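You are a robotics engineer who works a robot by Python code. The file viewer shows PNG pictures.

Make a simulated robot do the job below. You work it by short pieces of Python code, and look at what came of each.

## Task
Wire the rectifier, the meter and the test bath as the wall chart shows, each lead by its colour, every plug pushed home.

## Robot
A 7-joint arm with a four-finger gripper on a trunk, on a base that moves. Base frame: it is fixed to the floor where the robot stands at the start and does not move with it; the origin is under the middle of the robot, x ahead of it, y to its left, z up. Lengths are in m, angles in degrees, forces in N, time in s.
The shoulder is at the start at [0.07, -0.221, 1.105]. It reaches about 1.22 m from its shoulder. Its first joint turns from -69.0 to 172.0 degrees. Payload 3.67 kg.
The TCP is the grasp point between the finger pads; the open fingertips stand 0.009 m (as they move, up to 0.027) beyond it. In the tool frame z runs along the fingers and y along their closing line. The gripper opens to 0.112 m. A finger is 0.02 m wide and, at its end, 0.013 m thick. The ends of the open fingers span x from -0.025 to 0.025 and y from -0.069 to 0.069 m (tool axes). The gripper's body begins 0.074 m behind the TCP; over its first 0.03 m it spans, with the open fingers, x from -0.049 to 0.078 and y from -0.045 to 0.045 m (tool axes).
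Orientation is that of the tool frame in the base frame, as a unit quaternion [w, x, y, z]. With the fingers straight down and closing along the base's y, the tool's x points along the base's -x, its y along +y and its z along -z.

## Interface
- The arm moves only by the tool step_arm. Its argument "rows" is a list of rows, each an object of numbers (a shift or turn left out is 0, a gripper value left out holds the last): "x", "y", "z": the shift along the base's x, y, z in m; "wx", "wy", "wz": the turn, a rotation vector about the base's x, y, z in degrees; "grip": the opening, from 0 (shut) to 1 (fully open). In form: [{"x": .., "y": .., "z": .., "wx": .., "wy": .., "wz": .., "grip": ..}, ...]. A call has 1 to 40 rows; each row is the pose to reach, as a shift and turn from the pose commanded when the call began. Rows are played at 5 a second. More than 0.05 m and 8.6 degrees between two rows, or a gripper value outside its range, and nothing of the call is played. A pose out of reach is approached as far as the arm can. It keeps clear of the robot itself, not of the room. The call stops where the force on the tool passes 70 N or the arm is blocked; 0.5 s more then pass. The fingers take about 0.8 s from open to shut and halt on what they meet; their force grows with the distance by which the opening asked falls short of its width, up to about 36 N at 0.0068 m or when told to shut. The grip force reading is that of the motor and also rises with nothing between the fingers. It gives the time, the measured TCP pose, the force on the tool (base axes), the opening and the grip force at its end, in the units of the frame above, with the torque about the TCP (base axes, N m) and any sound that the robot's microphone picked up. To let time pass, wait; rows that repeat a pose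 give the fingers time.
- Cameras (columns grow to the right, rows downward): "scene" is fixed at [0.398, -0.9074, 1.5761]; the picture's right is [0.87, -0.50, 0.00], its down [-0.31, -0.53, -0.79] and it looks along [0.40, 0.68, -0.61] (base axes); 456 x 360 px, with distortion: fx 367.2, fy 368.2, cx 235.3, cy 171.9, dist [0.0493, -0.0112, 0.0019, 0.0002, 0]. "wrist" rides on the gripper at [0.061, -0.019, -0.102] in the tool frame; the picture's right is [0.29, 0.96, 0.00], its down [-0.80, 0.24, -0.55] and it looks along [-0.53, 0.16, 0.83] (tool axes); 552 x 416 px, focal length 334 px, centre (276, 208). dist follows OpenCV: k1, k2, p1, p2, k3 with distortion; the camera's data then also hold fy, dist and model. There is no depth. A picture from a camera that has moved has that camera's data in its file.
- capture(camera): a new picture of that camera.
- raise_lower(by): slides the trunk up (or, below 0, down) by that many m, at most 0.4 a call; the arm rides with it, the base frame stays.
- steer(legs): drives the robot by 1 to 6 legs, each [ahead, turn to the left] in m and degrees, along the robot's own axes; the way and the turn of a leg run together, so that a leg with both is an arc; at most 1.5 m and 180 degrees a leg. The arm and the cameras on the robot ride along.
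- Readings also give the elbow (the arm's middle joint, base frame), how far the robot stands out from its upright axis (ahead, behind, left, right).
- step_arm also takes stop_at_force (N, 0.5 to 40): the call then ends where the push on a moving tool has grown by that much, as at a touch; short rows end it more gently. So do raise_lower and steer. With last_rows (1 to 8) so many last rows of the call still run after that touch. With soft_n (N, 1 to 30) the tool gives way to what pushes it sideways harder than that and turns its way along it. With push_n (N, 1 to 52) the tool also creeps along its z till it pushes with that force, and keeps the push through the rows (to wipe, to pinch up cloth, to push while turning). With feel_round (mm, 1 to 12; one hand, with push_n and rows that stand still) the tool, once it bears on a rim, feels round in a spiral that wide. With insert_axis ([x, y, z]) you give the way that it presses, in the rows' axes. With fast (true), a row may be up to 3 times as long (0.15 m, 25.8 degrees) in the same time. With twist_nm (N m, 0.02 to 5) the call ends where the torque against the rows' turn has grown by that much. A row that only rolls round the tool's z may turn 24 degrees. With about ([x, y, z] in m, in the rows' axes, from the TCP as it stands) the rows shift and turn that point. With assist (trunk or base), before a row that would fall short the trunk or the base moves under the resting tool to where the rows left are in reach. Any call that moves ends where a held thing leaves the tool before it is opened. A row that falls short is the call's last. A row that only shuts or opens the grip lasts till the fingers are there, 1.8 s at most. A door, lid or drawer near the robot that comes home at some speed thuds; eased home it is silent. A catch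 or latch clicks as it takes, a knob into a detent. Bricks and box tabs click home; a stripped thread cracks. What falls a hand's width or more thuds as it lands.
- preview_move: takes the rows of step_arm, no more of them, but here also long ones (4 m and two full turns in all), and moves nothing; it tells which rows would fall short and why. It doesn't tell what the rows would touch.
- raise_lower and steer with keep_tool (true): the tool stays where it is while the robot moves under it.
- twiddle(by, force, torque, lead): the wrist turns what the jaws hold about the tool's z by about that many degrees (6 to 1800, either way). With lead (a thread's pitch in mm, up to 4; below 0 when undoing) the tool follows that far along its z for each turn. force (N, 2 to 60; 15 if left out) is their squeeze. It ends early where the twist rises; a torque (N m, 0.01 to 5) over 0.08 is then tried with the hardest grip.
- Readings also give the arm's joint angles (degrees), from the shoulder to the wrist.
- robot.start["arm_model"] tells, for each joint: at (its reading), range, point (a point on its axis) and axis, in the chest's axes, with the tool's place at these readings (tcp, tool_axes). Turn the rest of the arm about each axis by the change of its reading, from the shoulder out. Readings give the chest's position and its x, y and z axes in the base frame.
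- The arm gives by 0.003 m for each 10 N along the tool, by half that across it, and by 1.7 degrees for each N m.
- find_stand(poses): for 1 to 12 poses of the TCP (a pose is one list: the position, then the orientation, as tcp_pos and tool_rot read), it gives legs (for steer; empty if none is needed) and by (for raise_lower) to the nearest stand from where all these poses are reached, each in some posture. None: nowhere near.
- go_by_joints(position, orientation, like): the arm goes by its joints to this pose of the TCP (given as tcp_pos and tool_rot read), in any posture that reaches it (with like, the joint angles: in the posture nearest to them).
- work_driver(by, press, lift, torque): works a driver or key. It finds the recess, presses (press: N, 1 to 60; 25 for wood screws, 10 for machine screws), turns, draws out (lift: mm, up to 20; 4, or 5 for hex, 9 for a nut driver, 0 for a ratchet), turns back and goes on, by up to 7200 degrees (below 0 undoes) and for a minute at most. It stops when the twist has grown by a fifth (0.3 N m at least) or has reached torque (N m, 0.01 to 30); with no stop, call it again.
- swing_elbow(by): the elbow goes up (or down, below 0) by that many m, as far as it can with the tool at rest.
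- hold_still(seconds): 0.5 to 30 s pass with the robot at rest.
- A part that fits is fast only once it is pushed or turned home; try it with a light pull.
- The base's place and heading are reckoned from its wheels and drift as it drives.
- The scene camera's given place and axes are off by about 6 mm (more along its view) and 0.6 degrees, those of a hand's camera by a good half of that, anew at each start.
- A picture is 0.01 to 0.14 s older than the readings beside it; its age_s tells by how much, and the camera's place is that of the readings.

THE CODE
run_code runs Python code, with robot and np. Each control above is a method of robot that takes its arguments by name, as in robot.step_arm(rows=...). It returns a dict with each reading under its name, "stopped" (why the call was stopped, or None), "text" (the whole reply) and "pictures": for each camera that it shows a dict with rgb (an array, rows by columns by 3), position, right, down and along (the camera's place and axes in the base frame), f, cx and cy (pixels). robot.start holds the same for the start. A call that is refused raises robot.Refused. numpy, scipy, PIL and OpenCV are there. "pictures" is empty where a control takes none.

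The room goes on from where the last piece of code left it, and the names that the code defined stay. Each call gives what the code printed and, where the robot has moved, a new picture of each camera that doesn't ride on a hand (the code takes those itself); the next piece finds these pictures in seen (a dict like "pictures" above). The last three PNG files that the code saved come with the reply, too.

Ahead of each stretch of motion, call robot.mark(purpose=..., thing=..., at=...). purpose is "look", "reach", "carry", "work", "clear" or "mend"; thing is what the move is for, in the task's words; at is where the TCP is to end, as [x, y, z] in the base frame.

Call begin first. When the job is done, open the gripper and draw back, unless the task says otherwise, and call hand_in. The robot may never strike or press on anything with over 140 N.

Request:
begin()

```text
The code runs in /workdir/runs/start0.
time_s: 0.0
tcp_pos: [0.4374, 0.3148, 1.107]
tool_rot: [0.0, 0.001, 1.0, 0.0]
force: [-0.4, -0.1, -0.9]
moment: [-0.01, 0.01, 0.01]
gripper_width: 0.1121
finger_force: 0.0
joint angles: [118.5, -3.0, 92.5, 101.9, 118.0, 85.1, -75.6]
elbow: [0.526, -0.16, 1.3537]
trunk travel left (down, up): [-0.553, 0.287]
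robot x, y, heading: [-0.0029, -0.0016, -0.1]
stands out: [0.614, 0.28, 0.393, 0.3]
chest position: [0.0009, -0.0006, 1.1047]
chest axes: [[1.0, 0.0, -0.0002], [0.0, 1.0, 0.0001], [0.0002, -0.0001, 1.0]]
at 0 s; pictures: scene
```

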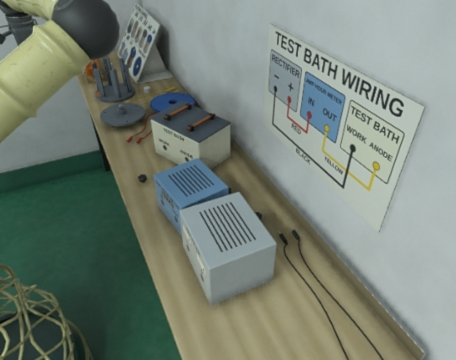

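```python
from PIL import Image
import cv2
print(robot.start.keys())
print(robot.start['arm_model'])
def save(p,name,scale=2,crop=None):
    im=Image.fromarray(np.asarray(p['rgb']).astype(np.uint8))
    if crop: im=im.crop(crop)
    im=im.resize((int(im.width*scale),int(im.height*scale)),Image.LANCZOS)
    im.save(name)
s=robot.capture(camera='scene'); w=robot.capture(camera='wrist')
print(s['text']); print(w['text'])
S0=s['pictures']['scene']; W0=w['pictures']['wrist']
print({k:v for k,v in S0.items() if k!='rgb'});print({k:v for k,v in W0.items() if k!='rgb'})
save(S0,'s.png',3); save(W0,'w.png',2); save(S0,'c.png',6,(256,10,436,240))
```

```text
dict_keys(['stopped', 'text', 'time_s', 'tcp_pos', 'tool_rot', 'force', 'moment', 'gripper_width', 'finger_force', 'joint angles', 'elbow', 'trunk travel left (down, up)', 'robot x, y, heading', 'stands out', 'chest position', 'chest axes', 'pictures', 'arm_model'])
{'at': [118.49, -2.99, 92.49, 101.94, 118.03, 85.1, -75.61], 'range': [[-66.0, 170.0], [-23.0, 147.0], [-147.0, 147.0], [2.0, 144.0], [-164.0, 164.0], [-115.0, 115.0], [-172.0, 172.0]], 'point': [[0.0698, -0.1361, 0.0001], [0.0698, -0.2214, 0.0001], [0.2067, -0.2133, 0.0744], [0.5238, -0.1578, 0.2484], [0.5168, -0.0001, 0.2524], [0.4363, 0.3149, 0.2245], [0.4363, 0.3149, 0.1695]], 'axis': [[0.0, -1.0, 0.0001], [0.4771, 0.0, -0.8788], [0.8776, 0.0521, 0.4765], [-0.4747, -0.0434, 0.8791], [-0.2466, 0.9653, -0.0855], [-0.9689, -0.2476, -0.0008], [0.0008, 0.0002, -1.0]], 'slides': [False, False, False, False, False, False, False], 'tcp': [0.4365, 0.315, 0.003], 'tool_axes': [[-1.0, 0.001, -0.0008], [0.001, 1.0, 0.0002], [0.0008, 0.0002, -1.0]]}
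taken
taken
{'position': array([ 0.398 , -0.9074,  1.5761]), 'right': array([ 0.8652, -0.5014,  0.    ]), 'down': array([-0.3081, -0.5316, -0.789 ]), 'along': array([ 0.3956,  0.6826, -0.6144]), 'f': 367.2, 'cx': 235.3, 'cy': 171.9, 'fy': 368.2, 'dist': array([ 0.0493, -0.0112,  0.0019,  0.0002,  0.    ]), 'model': 'radial', 'age_s': 0.03}
{'position': array([0.3756, 0.2955, 1.2088]), 'right': array([-0.2876,  0.9577, -0.0013]), 'down': array([0.7973, 0.2402, 0.5537]), 'along': array([ 0.5307,  0.1582, -0.8327]), 'f': 333.9, 'cx': 276.0, 'cy': 208.0, 'age_s': 0.019}
at 0 s; pictures: s.png, w.png, c.png
```

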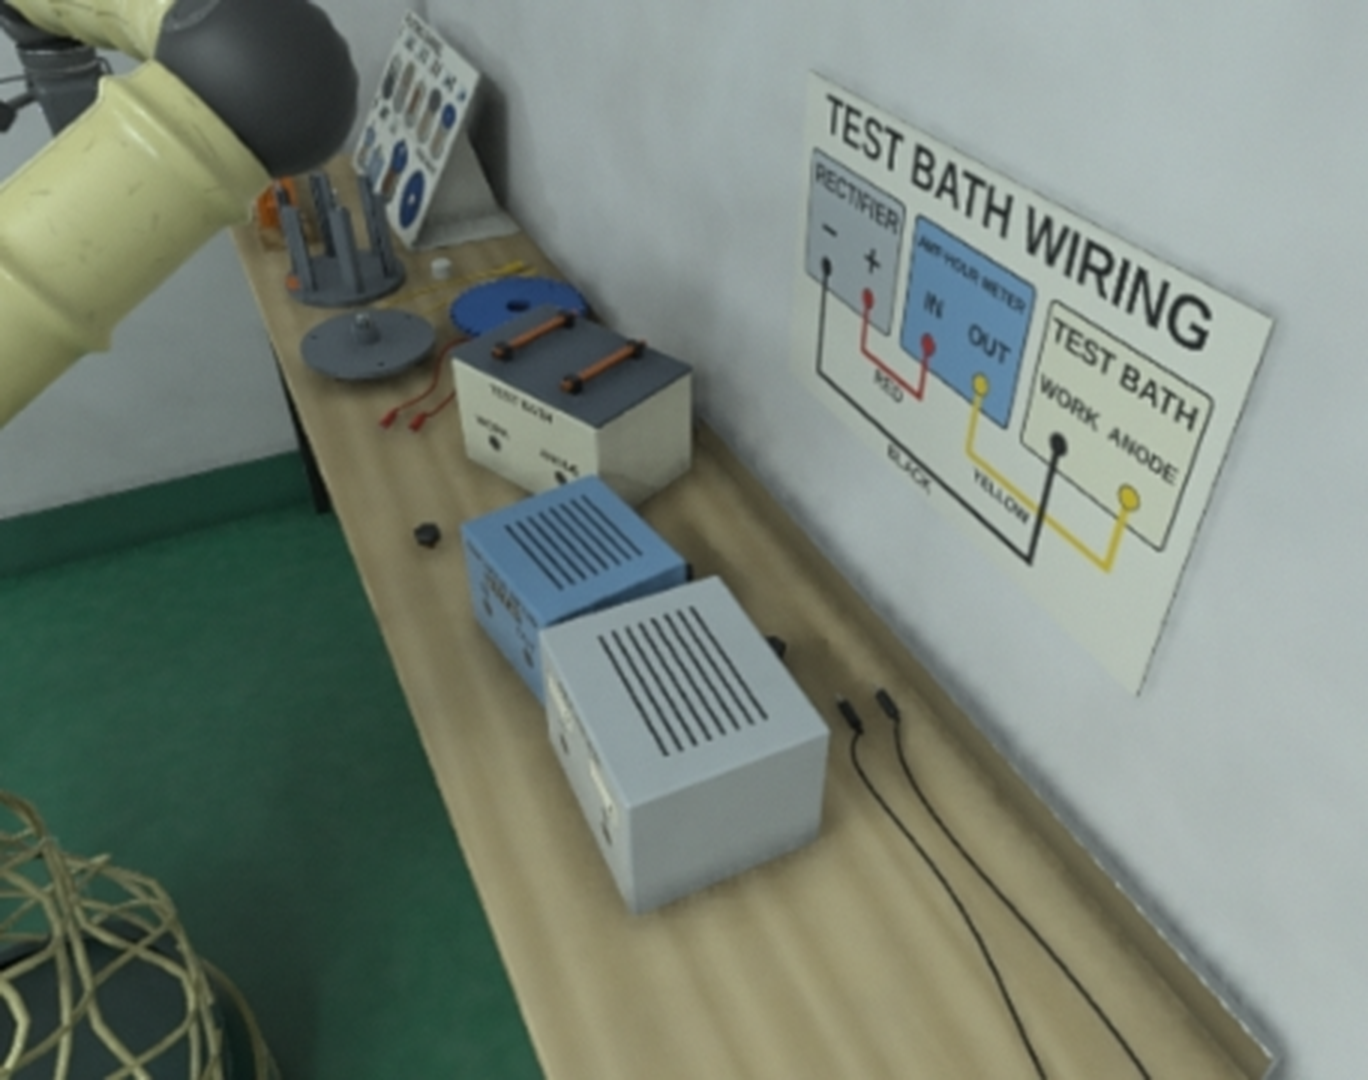

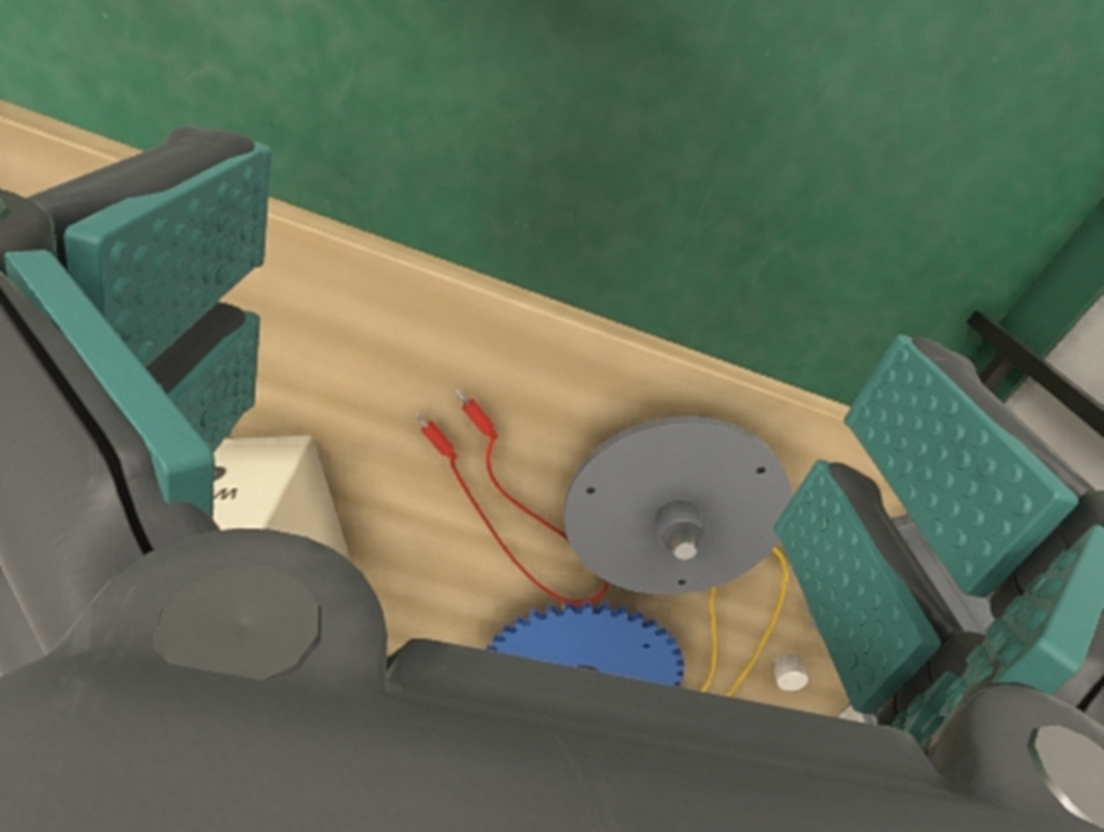

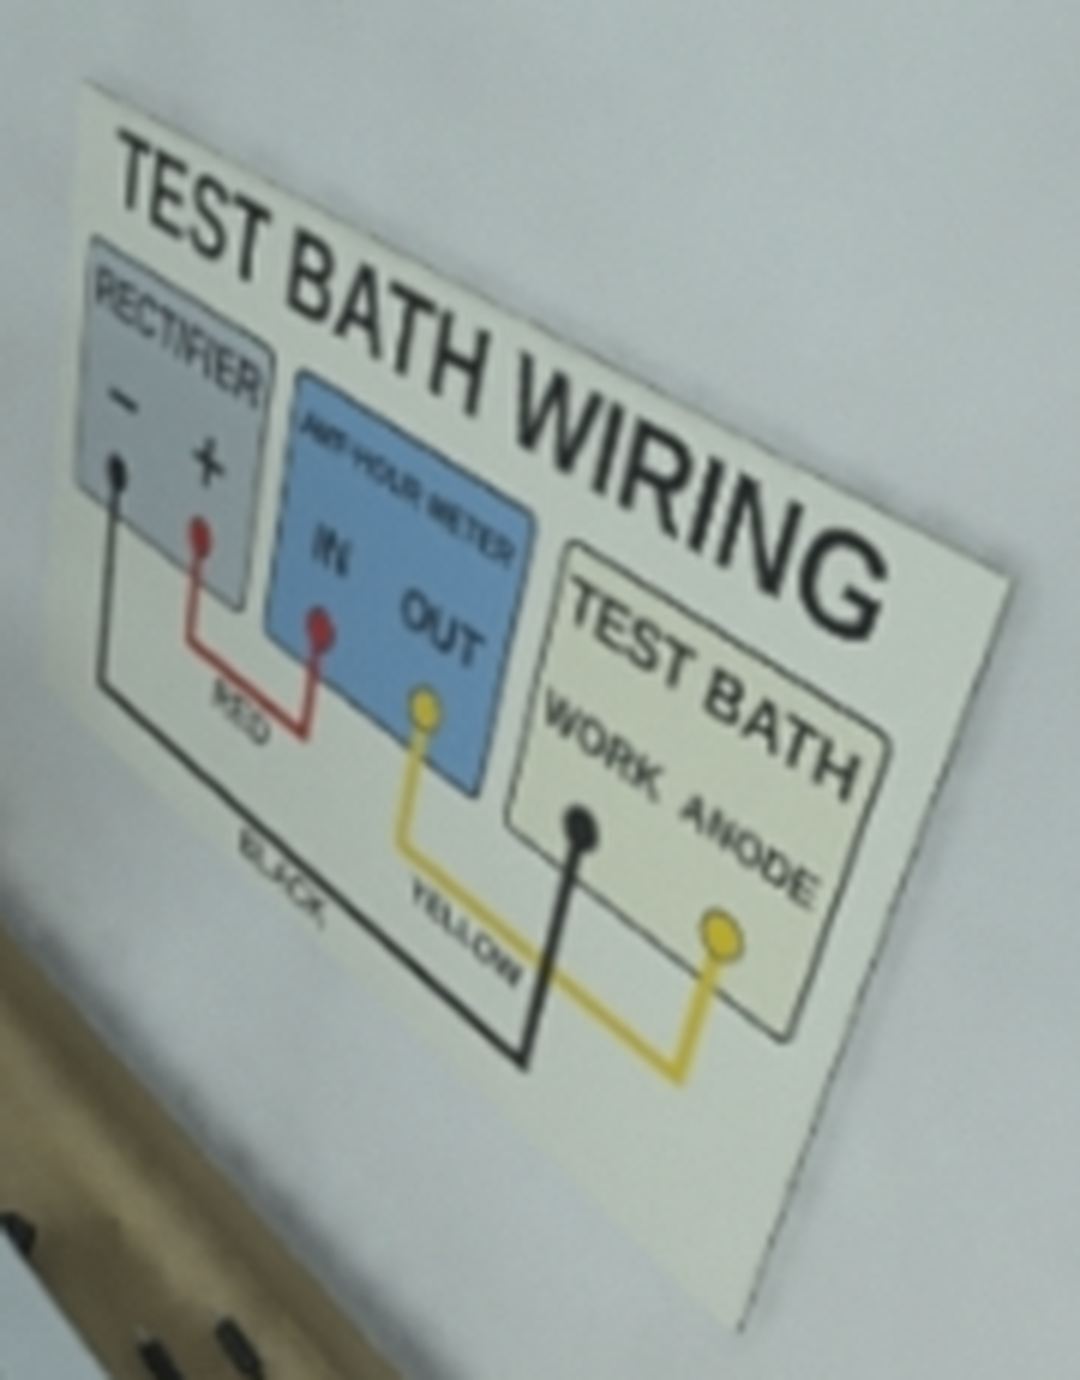

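```python
from scipy.spatial.transform import Rotation as Rot
np.set_printoptions(precision=4,suppress=True,linewidth=150)
def ray(p,u,v):
    fx=p['f']; fy=p.get('fy',fx)
    if 'dist' in p:
        K=np.array([[fx,0,p['cx']],[0,fy,p['cy']],[0,0,1.]])
        x,y=cv2.undistortPoints(np.array([[[u,v]]],float),K,np.array(p['dist'],float))[0,0]
    else: x,y=(u-p['cx'])/fx,(v-p['cy'])/fy
    d=x*np.array(p['right'])+y*np.array(p['down'])+np.array(p['along'])
    return np.array(p['position']),d/np.linalg.norm(d)
def onz(p,u,v,z):
    o,d=ray(p,u,v); return o+d*(z-o[2])/d[2]
def proj(p,X):
    X=np.array(X,float)-p['position']
    c=np.array([X@p['right'],X@p['down'],X@p['along']]).T
    x,y=c[...,0]/c[...,2],c[...,1]/c[...,2]
    if 'dist' in p:
        k1,k2,p1,p2,k3=p['dist']; r2=x*x+y*y; g=1+k1*r2+k2*r2*r2+k3*r2**3
        x,y=x*g+2*p1*x*y+p2*(r2+2*x*x), y*g+p1*(r2+2*y*y)+2*p2*x*y
    return np.array([p['cx']+p['f']*x,p['cy']+p.get('fy',p['f'])*y]).T
def tri(*obs):
    A=np.zeros((3,3));b=np.zeros(3);R=[]
    for p,u,v in obs:
        o,d=ray(p,u,v);M=np.eye(3)-np.outer(d,d);A+=M;b+=M@o;R.append((o,M))
    X=np.linalg.solve(A,b); return X,[round(float(np.linalg.norm(M@(X-o))),4) for o,M in R]
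print(tri((S0,388/3,418/3),(W0,478/2,417/2)))
print(tri((S0,419/3,421/3),(W0,437/2,438/2)))
print('disc knob',tri((S0,366/3,316/3),(W0,684/2,548/2)))
print('white',tri((S0,441/3,262/3),(W0,792/2,679/2)))
print('bath corner',tri((S0,467/3,457/3),(W0,310/2,436/2)))
save(S0,'a.png',8,(70,40,220,170)); save(S0,'b.png',8,(130,150,260,310)); save(W0,'c.png',5,(190,180,430,360))
```

```text
(array([0.6435, 0.3203, 0.8114]), [0.0012, 0.0012])
(array([0.6743, 0.2962, 0.8088]), [0.0006, 0.0006])
disc knob (array([0.673 , 0.4812, 0.8709]), [0.002, 0.002])
white (array([0.8366, 0.666 , 0.8327]), [0.0052, 0.0052])
bath corner (array([0.7039, 0.2044, 0.8002]), [0.0013, 0.0013])
at 0 s; pictures: a.png, b.png, c.png
```

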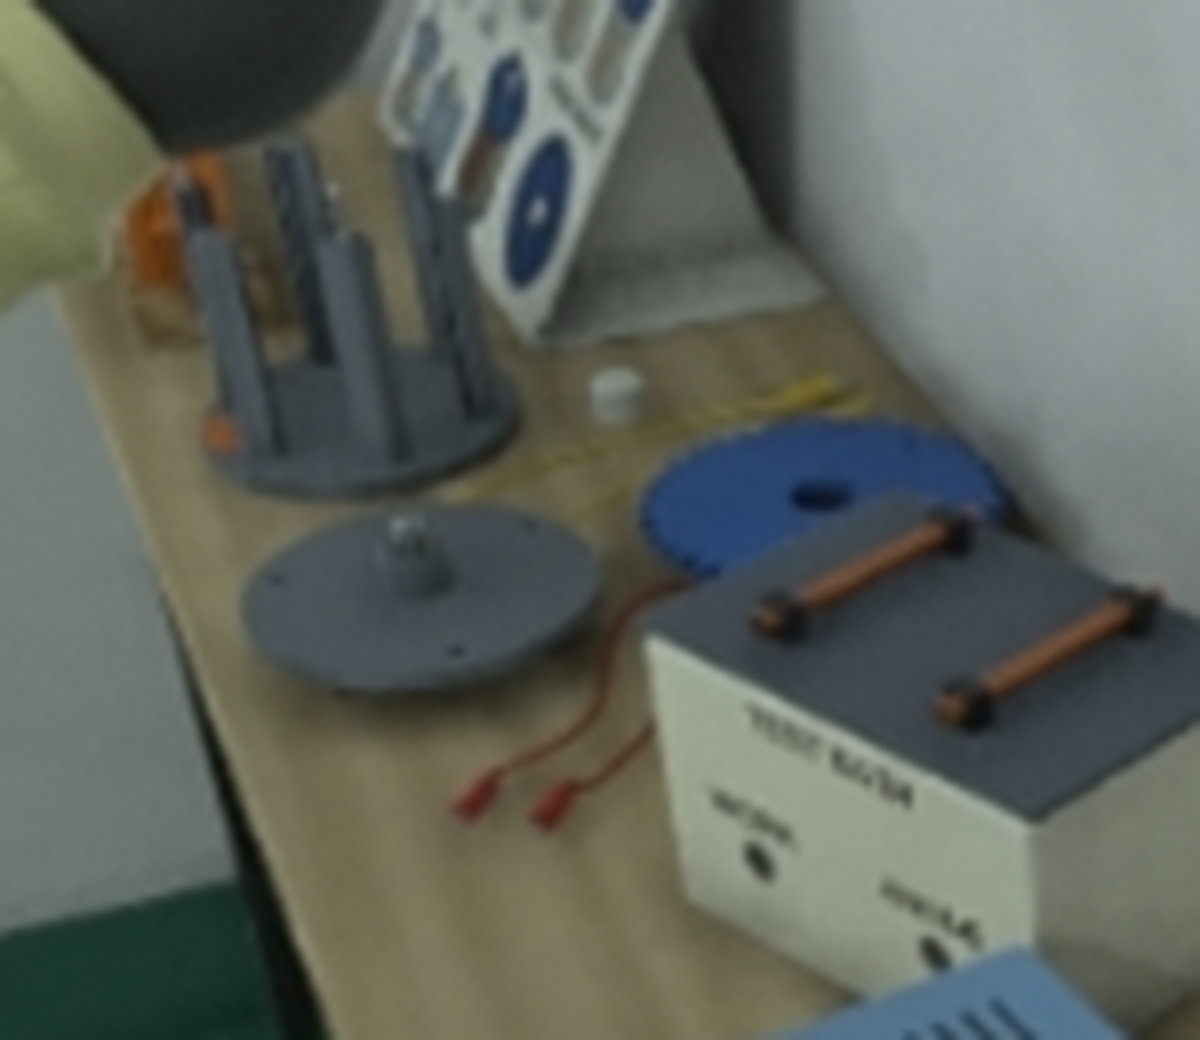

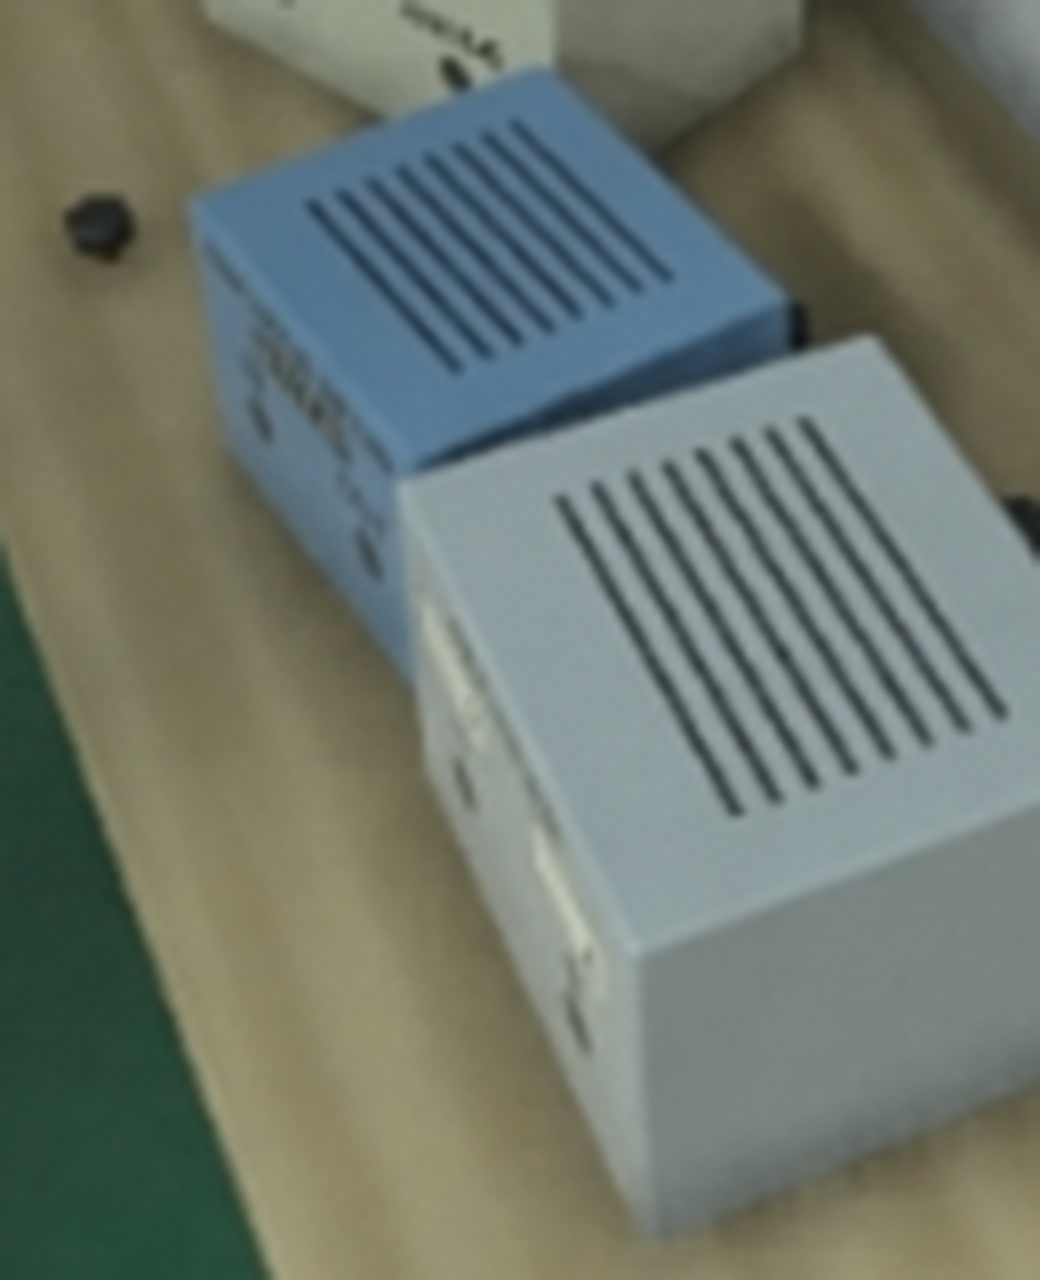

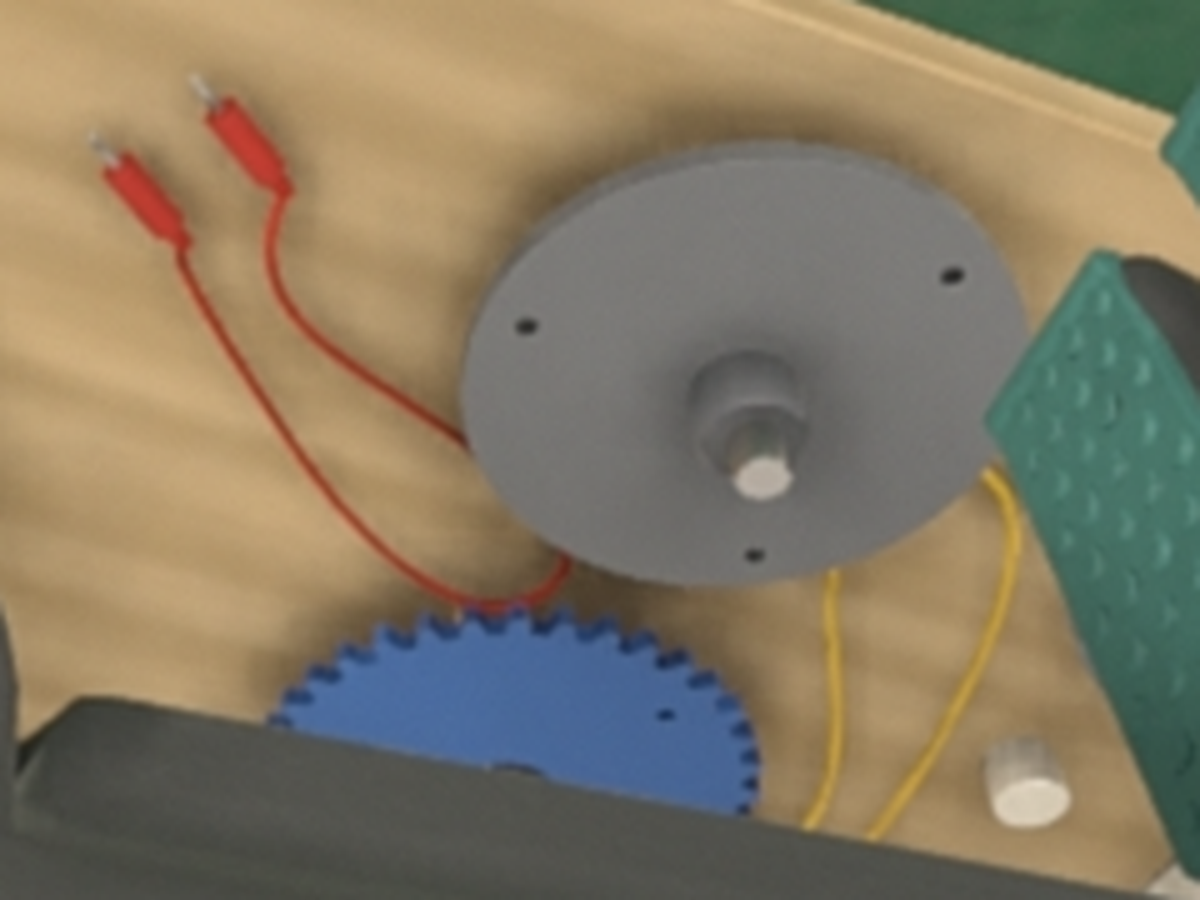

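```python
ZB=0.803
def topview(p,z,xr,yr,res=0.001,name='t.png',grid=0.05):
    xs=np.arange(xr[1],xr[0],-res); ys=np.arange(yr[1],yr[0],-res)
    X,Y=np.meshgrid(xs,ys,indexing='ij')
    P=np.stack([X.ravel(),Y.ravel(),np.full(X.size,z)],1)
    uv=proj(p,P).reshape(X.shape+(2,)).astype(np.float32)
    im=cv2.remap(np.asarray(p['rgb']).astype(np.uint8),uv[...,0]-.5,uv[...,1]-.5,cv2.INTER_CUBIC)
    im=np.ascontiguousarray(im)
    if grid:
        for gx in np.arange(np.ceil(xr[0]/grid)*grid,xr[1],grid):
            r=int((xr[1]-gx)/res); cv2.putText(im,'%.2f'%gx,(0,r),0,0.4,(255,255,255),1)
            for gy in np.arange(np.ceil(yr[0]/grid)*grid,yr[1],grid):
                c=int((yr[1]-gy)/res); cv2.circle(im,(c,r),1,(0,255,255),-1)
        for gy in np.arange(np.ceil(yr[0]/grid)*grid,yr[1],grid):
            c=int((yr[1]-gy)/res); cv2.putText(im,'%.2f'%gy,(c-14,12),0,0.35,(255,255,255),1)
    Image.fromarray(im).save(name); return im
topview(S0,ZB,(0.45,1.1),(-0.95,0.95),0.0012,'a.png',0.1)
topview(W0,ZB,(0.45,1.0),(0.1,0.8),0.0007,'b.png')
def vert(p,top,bot,z=ZB):
    B=onz(p,*bot,z); o,d=ray(p,*top)
    t=((B-o)[:2]@d[:2])/(d[:2]@d[:2]); return B,o+t*d
print('rect',vert(S0,(630/3,808/3),(637/3,914/3)), vert(S0,(828/3,732/3),(820/3,835/3)))
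print('bath',vert(S0,(453/3,358/3),(467/3,457/3)), vert(S0,(692/3,368/3),(691/3,466/3)))
print('meter',vert(S0,(461/3,526/3),(475/3,615/3)))
for n,z,pts in [('rect',0.943,[(540,630),(718,575),(828,732),(630,808)]),('meter',0.913,[(461,526),(595,474),(686,562),(543,625)]),('bath',0.943,[(453,358),(551,305),(692,368),(598,429)])]:
    print(n,[onz(S0,u/3,v/3,z) for u,v in pts])
print('black',onz(S0,850/3,716/3,ZB+.006),onz(S0,888/3,704/3,ZB+.006))
print('knob',onz(S0,427/3,535/3,ZB+.01))
```

```text
rect (array([ 0.5978, -0.4559,  0.803 ]), array([ 0.5977, -0.4558,  0.9327])) (array([ 0.7622, -0.4678,  0.803 ]), array([ 0.7609, -0.4667,  0.9293]))
bath (array([0.7015, 0.1991, 0.803 ]), array([0.7038, 0.1984, 0.9403])) (array([0.9292, 0.0452, 0.803 ]), array([0.9312, 0.0441, 0.939 ]))
meter (array([ 0.6092, -0.0725,  0.803 ]), array([ 0.6105, -0.0728,  0.9185]))
rect [array([ 0.6107, -0.2677,  0.943 ]), array([ 0.7726, -0.2822,  0.943 ]), array([ 0.7532, -0.476 ,  0.943 ]), array([ 0.5945, -0.463 ,  0.943 ])]
meter [array([ 0.6122, -0.0659,  0.913 ]), array([ 0.7612, -0.0532,  0.913 ]), array([ 0.7739, -0.2218,  0.913 ]), array([ 0.6255, -0.2329,  0.913 ])]
bath [array([0.7025, 0.1938, 0.943 ]), array([0.8521, 0.2579, 0.943 ]), array([0.9278, 0.0381, 0.943 ]), array([ 0.782 , -0.0211,  0.943 ])]
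black [ 0.8568 -0.3792  0.809 ] [ 0.896  -0.3849  0.809 ]
knob [0.6068 0.0646 0.813 ]
at 0 s; pictures: a.png, b.png
```

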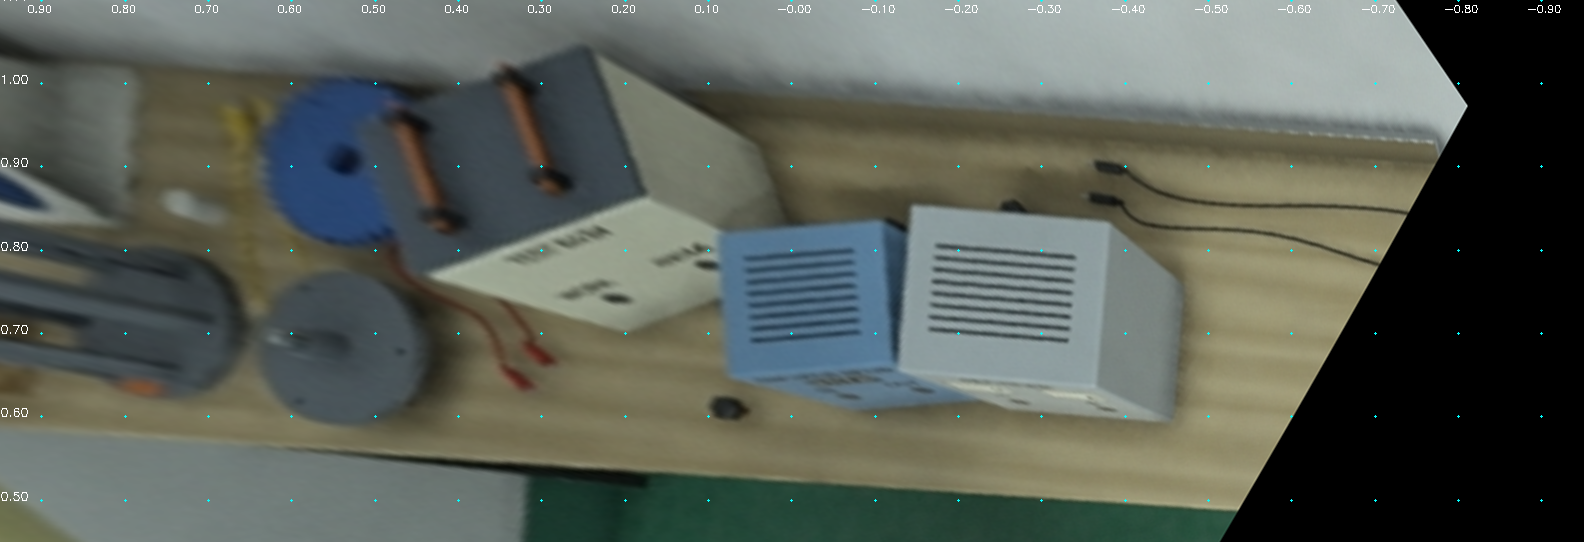

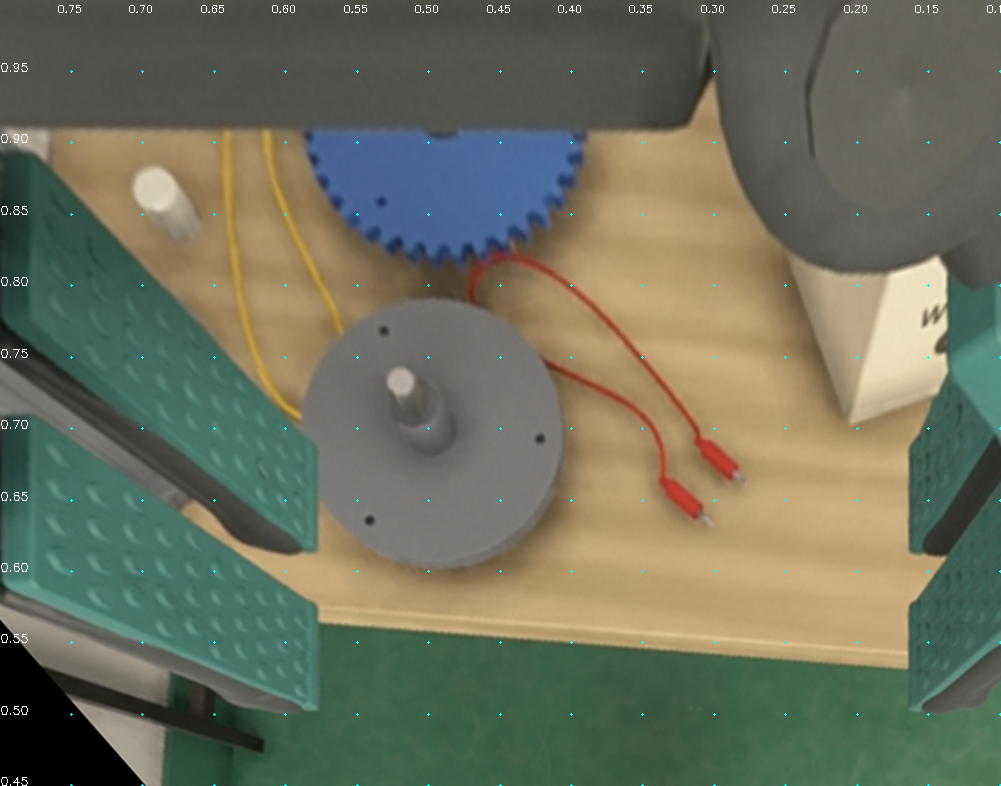

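```python
def avg(cam,n=6):
    ps=[robot.capture(camera=cam)['pictures'][cam] for _ in range(n)]
    p=dict(ps[-1]); p['rgb']=np.mean([np.asarray(q['rgb'],float) for q in ps],0).round().astype(np.uint8); return p
S0=avg('scene',10); W0=avg('wrist',6)
def faceview(p,A,B,z0,z1,res=0.0004,pad=0.01):
    A=np.array(A,float);B=np.array(B,float);L=np.linalg.norm(B-A);e=(B-A)/L
    ss=np.arange(-pad,L+pad,res); zs=np.arange(z1+pad,z0-pad,-res)
    Z,Sx=np.meshgrid(zs,ss,indexing='ij')
    P=np.stack([A[0]+e[0]*Sx.ravel(),A[1]+e[1]*Sx.ravel(),Z.ravel()],1)
    uv=proj(p,P).reshape(Z.shape+(2,)).astype(np.float32)
    return cv2.remap(np.asarray(p['rgb']).astype(np.uint8),uv[...,0]-.5,uv[...,1]-.5,cv2.INTER_CUBIC)
ims=[faceview(S0,(0.7025,0.198),(0.783,-0.017),0.80,0.94),faceview(S0,(0.61,-0.072),(0.624,-0.238),0.80,0.94),faceview(S0,(0.614,-0.258),(0.5978,-0.456),0.80,0.94)]
Image.fromarray(np.hstack(ims)).save('a.png')
def Rdown(yaw,tilt=0):
    # yaw: heading of tool -x (the way a held plug points)
    return Rot.from_euler('z',yaw,degrees=True)*Rot.from_euler('y',-tilt,degrees=True)*Rot.from_matrix(np.diag([-1.,1,-1]))
def q_of(R): x,y,z,w=R.as_quat(); return [w,x,y,z]
def R_of(q): return Rot.from_quat([q[1],q[2],q[3],q[0]])
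r=robot.preview_move(rows=[dict(x=0.21*t,y=0.01*t,z=-0.27*t,wz=-130*t) for t in (0.33,0.66,1)]); print(r['text'])
poses=[[0.93,0.63,0.83]+q_of(Rdown(0)),[0.73,0.03,0.88]+q_of(Rdown(20)),[0.59,-0.19,0.88]+q_of(Rdown(5)),[0.857,-0.39,0.83]+q_of(Rdown(88)),[0.57,-0.4,0.88]+q_of(Rdown(-5))]
print(robot.find_stand(poses=poses)['text'])
print(robot.find_stand(poses=poses[1:])['text'])
```

```text
every row is in reach
legs: [[0.0, 59.0], [0.4373, 0.0], [0.0, -59.0]]
by: 0.0
legs: []
by: 0.0
at 0 s; pictures: scene, a.png
```

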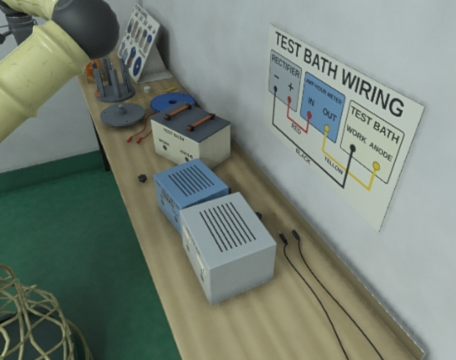

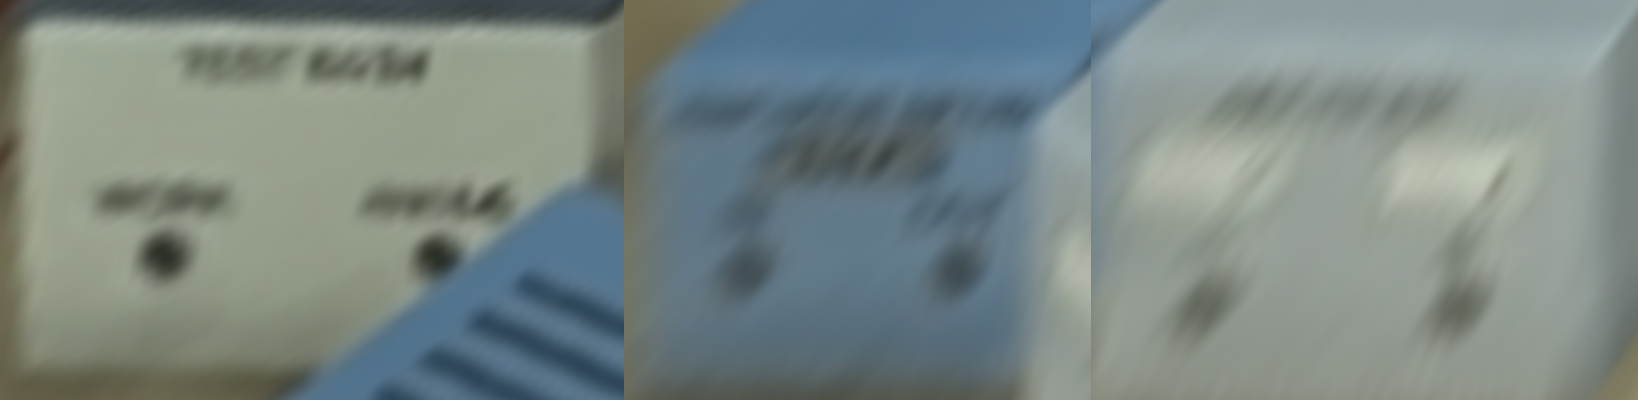

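```python
topview(W0,ZB+.006,(0.61,0.72),(0.26,0.36),0.0001,'a.png',0.01)
AM=robot.start['arm_model']
def fk(q,full=False):
    T=np.eye(4); pts=[]
    for i in range(7):
        a=np.array(AM['axis'][i]);a=a/np.linalg.norm(a);p=np.array(AM['point'][i])
        pts.append((T@np.r_[p,1])[:3])
        R=Rot.from_rotvec(a*np.radians(q[i]-AM['at'][i])).as_matrix()
        M=np.eye(4);M[:3,:3]=R;M[:3,3]=p-R@p;T=T@M
    P=(T@np.r_[AM['tcp'],1])[:3]; R=T[:3,:3]@np.array(AM['tool_axes']).T
    return (P,R,pts) if full else (P,R)
from scipy.optimize import least_squares
LO,HI=np.array(AM['range']).T
def ik(P,R,q0,chest=(0,0,1.105),head=0):
    Rc=Rot.from_euler('z',head,degrees=True)
    Pc=Rc.inv().apply(np.array(P)-chest); Rm=(Rc.inv()*R).as_matrix()
    def f(q):
        p,r=fk(q); return np.r_[(p-Pc)*10,Rot.from_matrix(r@Rm.T).as_rotvec()*2,(q-q0)*1e-4]
    s=least_squares(f,np.clip(q0,LO+.1,HI-.1),bounds=(LO,HI)); return s.x,np.linalg.norm(s.fun[:6])
q=np.array(AM['at'])
for P,yaw in [((0.55,0.32,1.0),-70),((0.655,0.33,0.83),-138),((0.58,0.1,1.0),-70),((0.57,-0.11,0.86),5),((0.56,-0.41,0.85),-5),((0.857,-0.39,0.83),88)]:
    q,e=ik(P,Rdown(yaw),q); print(P,yaw,q.round(0),round(e,3),fk(q,True)[2][3]+[0,0,1.105])
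```

```text
(0.55, 0.32, 1.0) -70 [119.  -5.  75.  95. 119.  72. -19.] 0.0 [ 0.523  -0.1429  1.3506]
(0.655, 0.33, 0.83) -138 [114. -13.  56.  81. 124.  58.  36.] 0.0 [ 0.5355 -0.0727  1.2863]
(0.58, 0.1, 1.0) -70 [123.  18.  68. 113. 117.  70. -26.] 0.0 [ 0.4991 -0.3501  1.3714]
(0.57, -0.11, 0.86) 5 [ 116.   41.   57.  127.   97.   66. -106.] 0.0 [ 0.4509 -0.5369  1.2694]
(0.56, -0.41, 0.85) -5 [ 121.   77.   51.  125.   91.   79. -129.] 0.0 [ 0.2042 -0.7223  1.159 ]
(0.857, -0.39, 0.83) 88 [ 124.    3.  -16.   81.   16.  -45. -111.] 0.0 [ 0.519  -0.257   1.3673]
at 0 s; pictures: a.png
```

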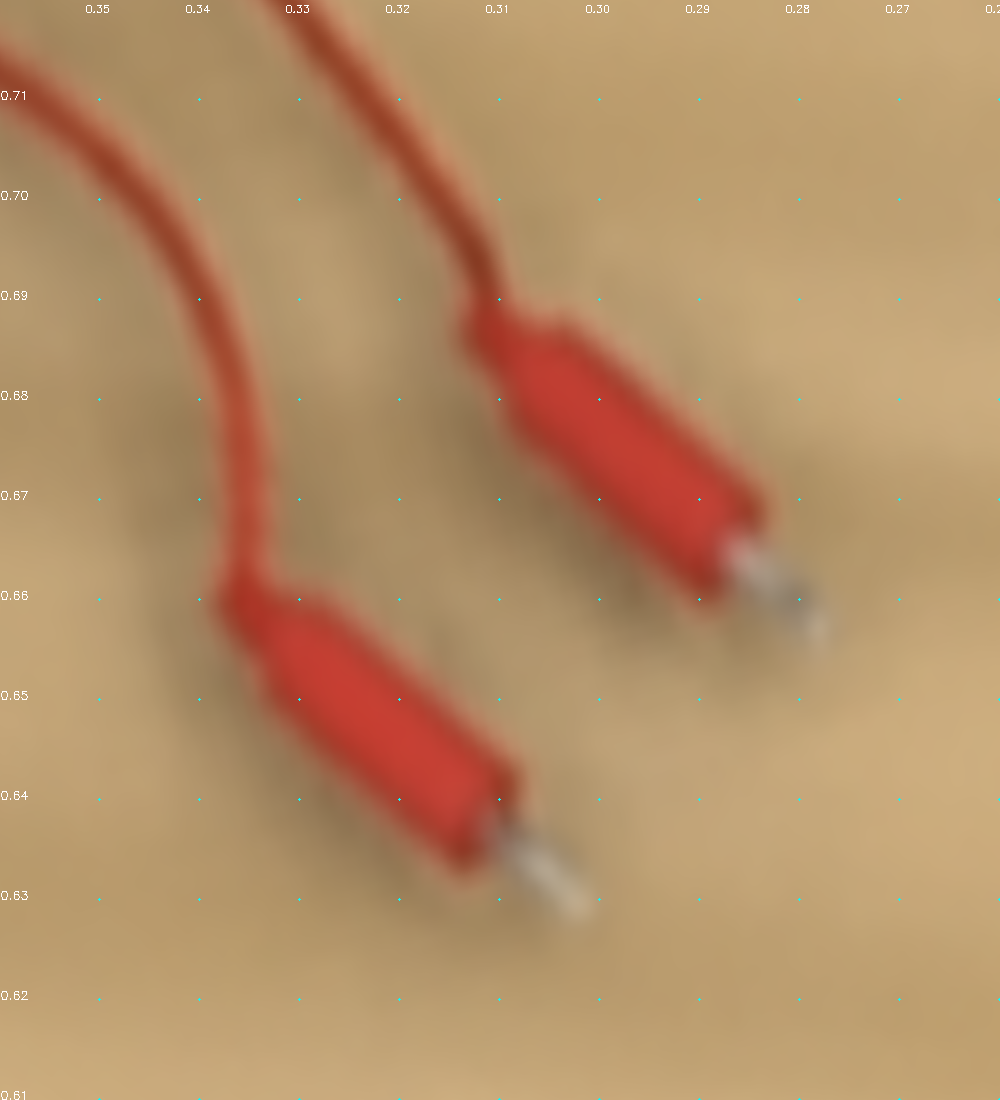

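```python
from scipy.interpolate import PchipInterpolator
ST=dict(robot.start)
def upd(r):
    global ST
    if 'tcp_pos' in r: ST=r
    return r
def cur(): return np.array(ST['tcp_pos'],float),R_of(ST['tool_rot'])
def yaw_of(R):
    v=-R.as_matrix()[:,0]; return np.degrees(np.arctan2(v[1],v[0]))
def tilt_of(R):
    v=-R.as_matrix()[:,0]; return np.degrees(np.arcsin(v[2]))
YAW=[0.0]
def cyaw():
    y=yaw_of(cur()[1]); y+=360*round((YAW[0]-y)/360); return y
def brief(r=None):
    r=r or ST
    R=R_of(r['tool_rot'])
    print('t',r['time_s'],'pos',np.array(r['tcp_pos']),'yaw %.1f tilt %.1f'%(yaw_of(R),tilt_of(R)),'F',r['force'],'M',r['moment'],'w',r['gripper_width'],'ff',r['finger_force'],'stop',r['stopped'],'q',r['joint angles'])
def plan(wps,v=0.04,wv=8.0,grip=None,g0=None,gspan=(0,1),acc=3):
    # wps: [x,y,z,yaw,tilt]; smooth path through them
    P0,R0=cur(); W=np.array([list(P0)+[cyaw(),tilt_of(R0)]]+[list(w)+[0]*(5-len(w)) for w in wps],float)
    def cost(D): return np.maximum(np.linalg.norm(D[:,:3],axis=1)/v,np.linalg.norm(D[:,3:],axis=1)/wv)
    t=np.r_[0,np.cumsum(np.maximum(cost(np.diff(W,axis=0)),1e-3))]
    f=PchipInterpolator(t,W); tt=np.linspace(0,t[-1],600); c=np.r_[0,np.cumsum(cost(np.diff(f(tt),axis=0)))]+np.arange(600)*1e-12
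    n=1
    while True:
        sp=np.minimum(1,np.minimum(np.arange(1,n+1),np.arange(n,0,-1))/acc)
        if sp.sum()>=c[-1]: break
        n+=1
    s=np.cumsum(sp)/sp.sum(); X=f(np.interp(s*c[-1],c,tt)); rows=[]
    if g0 is None: g0=min(1,ST['gripper_width']/0.112)
    for k,x in enumerate(X):
        d=x[:3]-P0; w=(Rdown(x[3],x[4])*R0.inv()).as_rotvec(degrees=True)
        row=dict(x=d[0],y=d[1],z=d[2],wx=w[0],wy=w[1],wz=w[2])
        if grip is not None:
            a=np.clip(((k+1)/n-gspan[0])/(gspan[1]-gspan[0]),0,1)
            if a>0: row['grip']=g0+(grip-g0)*a
        rows.append({a:float(b) for a,b in row.items()})
    return rows,X
def go(wps,v=0.04,wv=8.0,grip=None,gspan=(0,1),acc=3,**kw):
    rows,X=plan(wps,v,wv,grip,None,gspan,acc)
    r=upd(robot.step_arm(rows=rows,**kw)); YAW[0]=X[-1][3]; brief(r); return r
robot.mark(purpose='reach',thing='red lead, first plug',at=[0.657,0.333,0.83])
r=go([[0.52,0.32,1.05,-62]])
print(r['text'], r['pictures'].keys())
W1=avg('wrist',4); save(W1,'a.png',2.5)
```

```text
t 2.5 pos [0.5184 0.3196 1.0502] yaw -62.3 tilt -0.1 F [0.5, 0.1, 1.0] M [0.04, -0.02, 0.01] w 0.1121 ff 0.1 stop None q [121.8, -3.7, 79.7, 96.3, 121.0, 75.9, -24.6]
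time_s: 2.5
tcp_pos: [0.5184, 0.3196, 1.0502]
tool_rot: [0.0, 0.517, 0.856, 0.001]
force: [0.5, 0.1, 1.0]
moment: [0.04, -0.02, 0.01]
gripper_width: 0.1121
finger_force: 0.1
joint angles: [121.8, -3.7, 79.7, 96.3, 121.0, 75.9, -24.6]
elbow: [0.5129, -0.1521, 1.3741]
joints allow a turn about the tool's z of: [140.0, -150.0]
trunk travel left (down, up): [-0.553, 0.287]
robot x, y, heading: [-0.0029, -0.0016, -0.1]
stands out: [0.609, 0.28, 0.388, 0.3]
chest position: [0.0009, -0.0008, 1.1047]
chest axes: [[1.0, 0.0, -0.0001], [0.0, 1.0, 0.0003], [0.0001, -0.0003, 1.0]] dict_keys([])
at 2 s; pictures: scene, a.png
```

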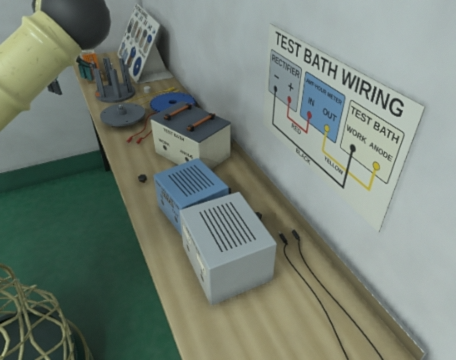

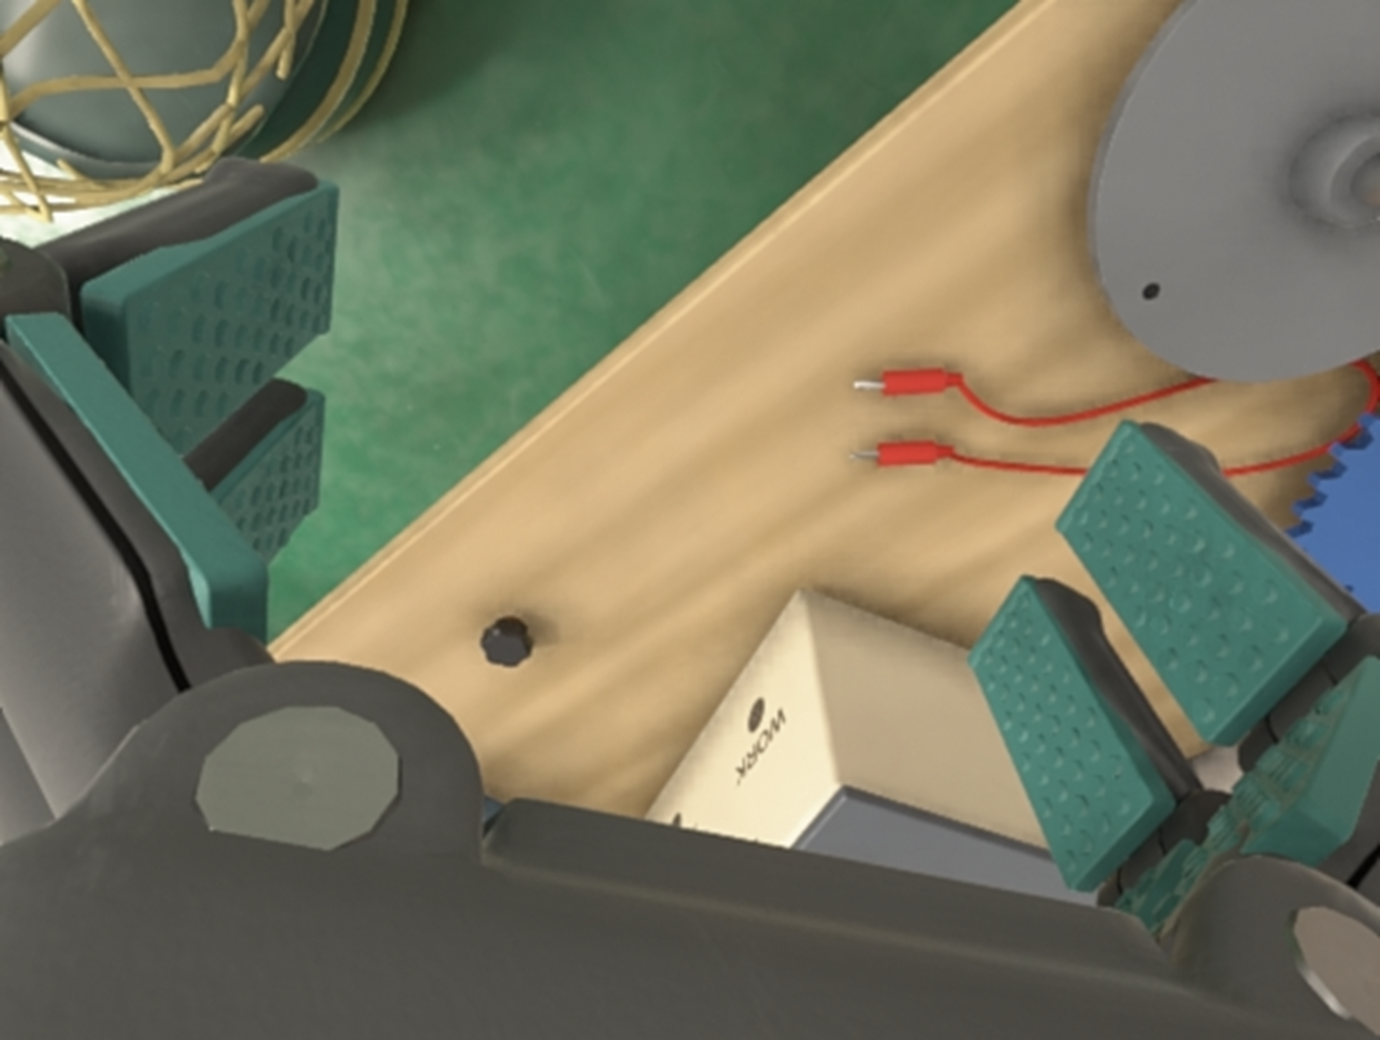

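```python
def zoom(p,c,half=30,scale=10,marks=(),grid=10):
    u0,v0=int(round(c[0]))-half,int(round(c[1]))-half
    im=Image.fromarray(np.asarray(p['rgb']).astype(np.uint8)).crop((u0,v0,u0+2*half,v0+2*half)).resize((2*half*scale,)*2,Image.BICUBIC)
    im=np.array(im)
    for u in range(-(-u0//grid)*grid,u0+2*half,grid):
        x=(u-u0)*scale; cv2.line(im,(x,0),(x,8),(255,255,0),1); cv2.putText(im,str(u),(x+2,20),0,0.4,(255,255,0),1)
    for v in range(-(-v0//grid)*grid,v0+2*half,grid):
        y=(v-v0)*scale; cv2.line(im,(0,y),(8,y),(255,255,0),1); cv2.putText(im,str(v),(10,y+4),0,0.4,(255,255,0),1)
    for m in marks:
        cv2.drawMarker(im,(int((m[0]-u0)*scale),int((m[1]-v0)*scale)),(0,255,255),cv2.MARKER_CROSS,9,1)
    print('zoom origin',u0,v0,'scale',scale)
    return im
def put(name,*ims): Image.fromarray(np.hstack(ims)).save(name)
put('a.png',zoom(W1,(203,257),25),zoom(W1,(303,287),25),zoom(S0,(142,178),10,25))
put('b.png',zoom(W1,(362,167),30,12),zoom(W0,(228,212),30,12))
```

```text
zoom origin 178 232 scale 10
zoom origin 278 262 scale 10
zoom origin 132 168 scale 25
zoom origin 332 137 scale 12
zoom origin 198 182 scale 12
at 2 s; pictures: a.png, b.png
```

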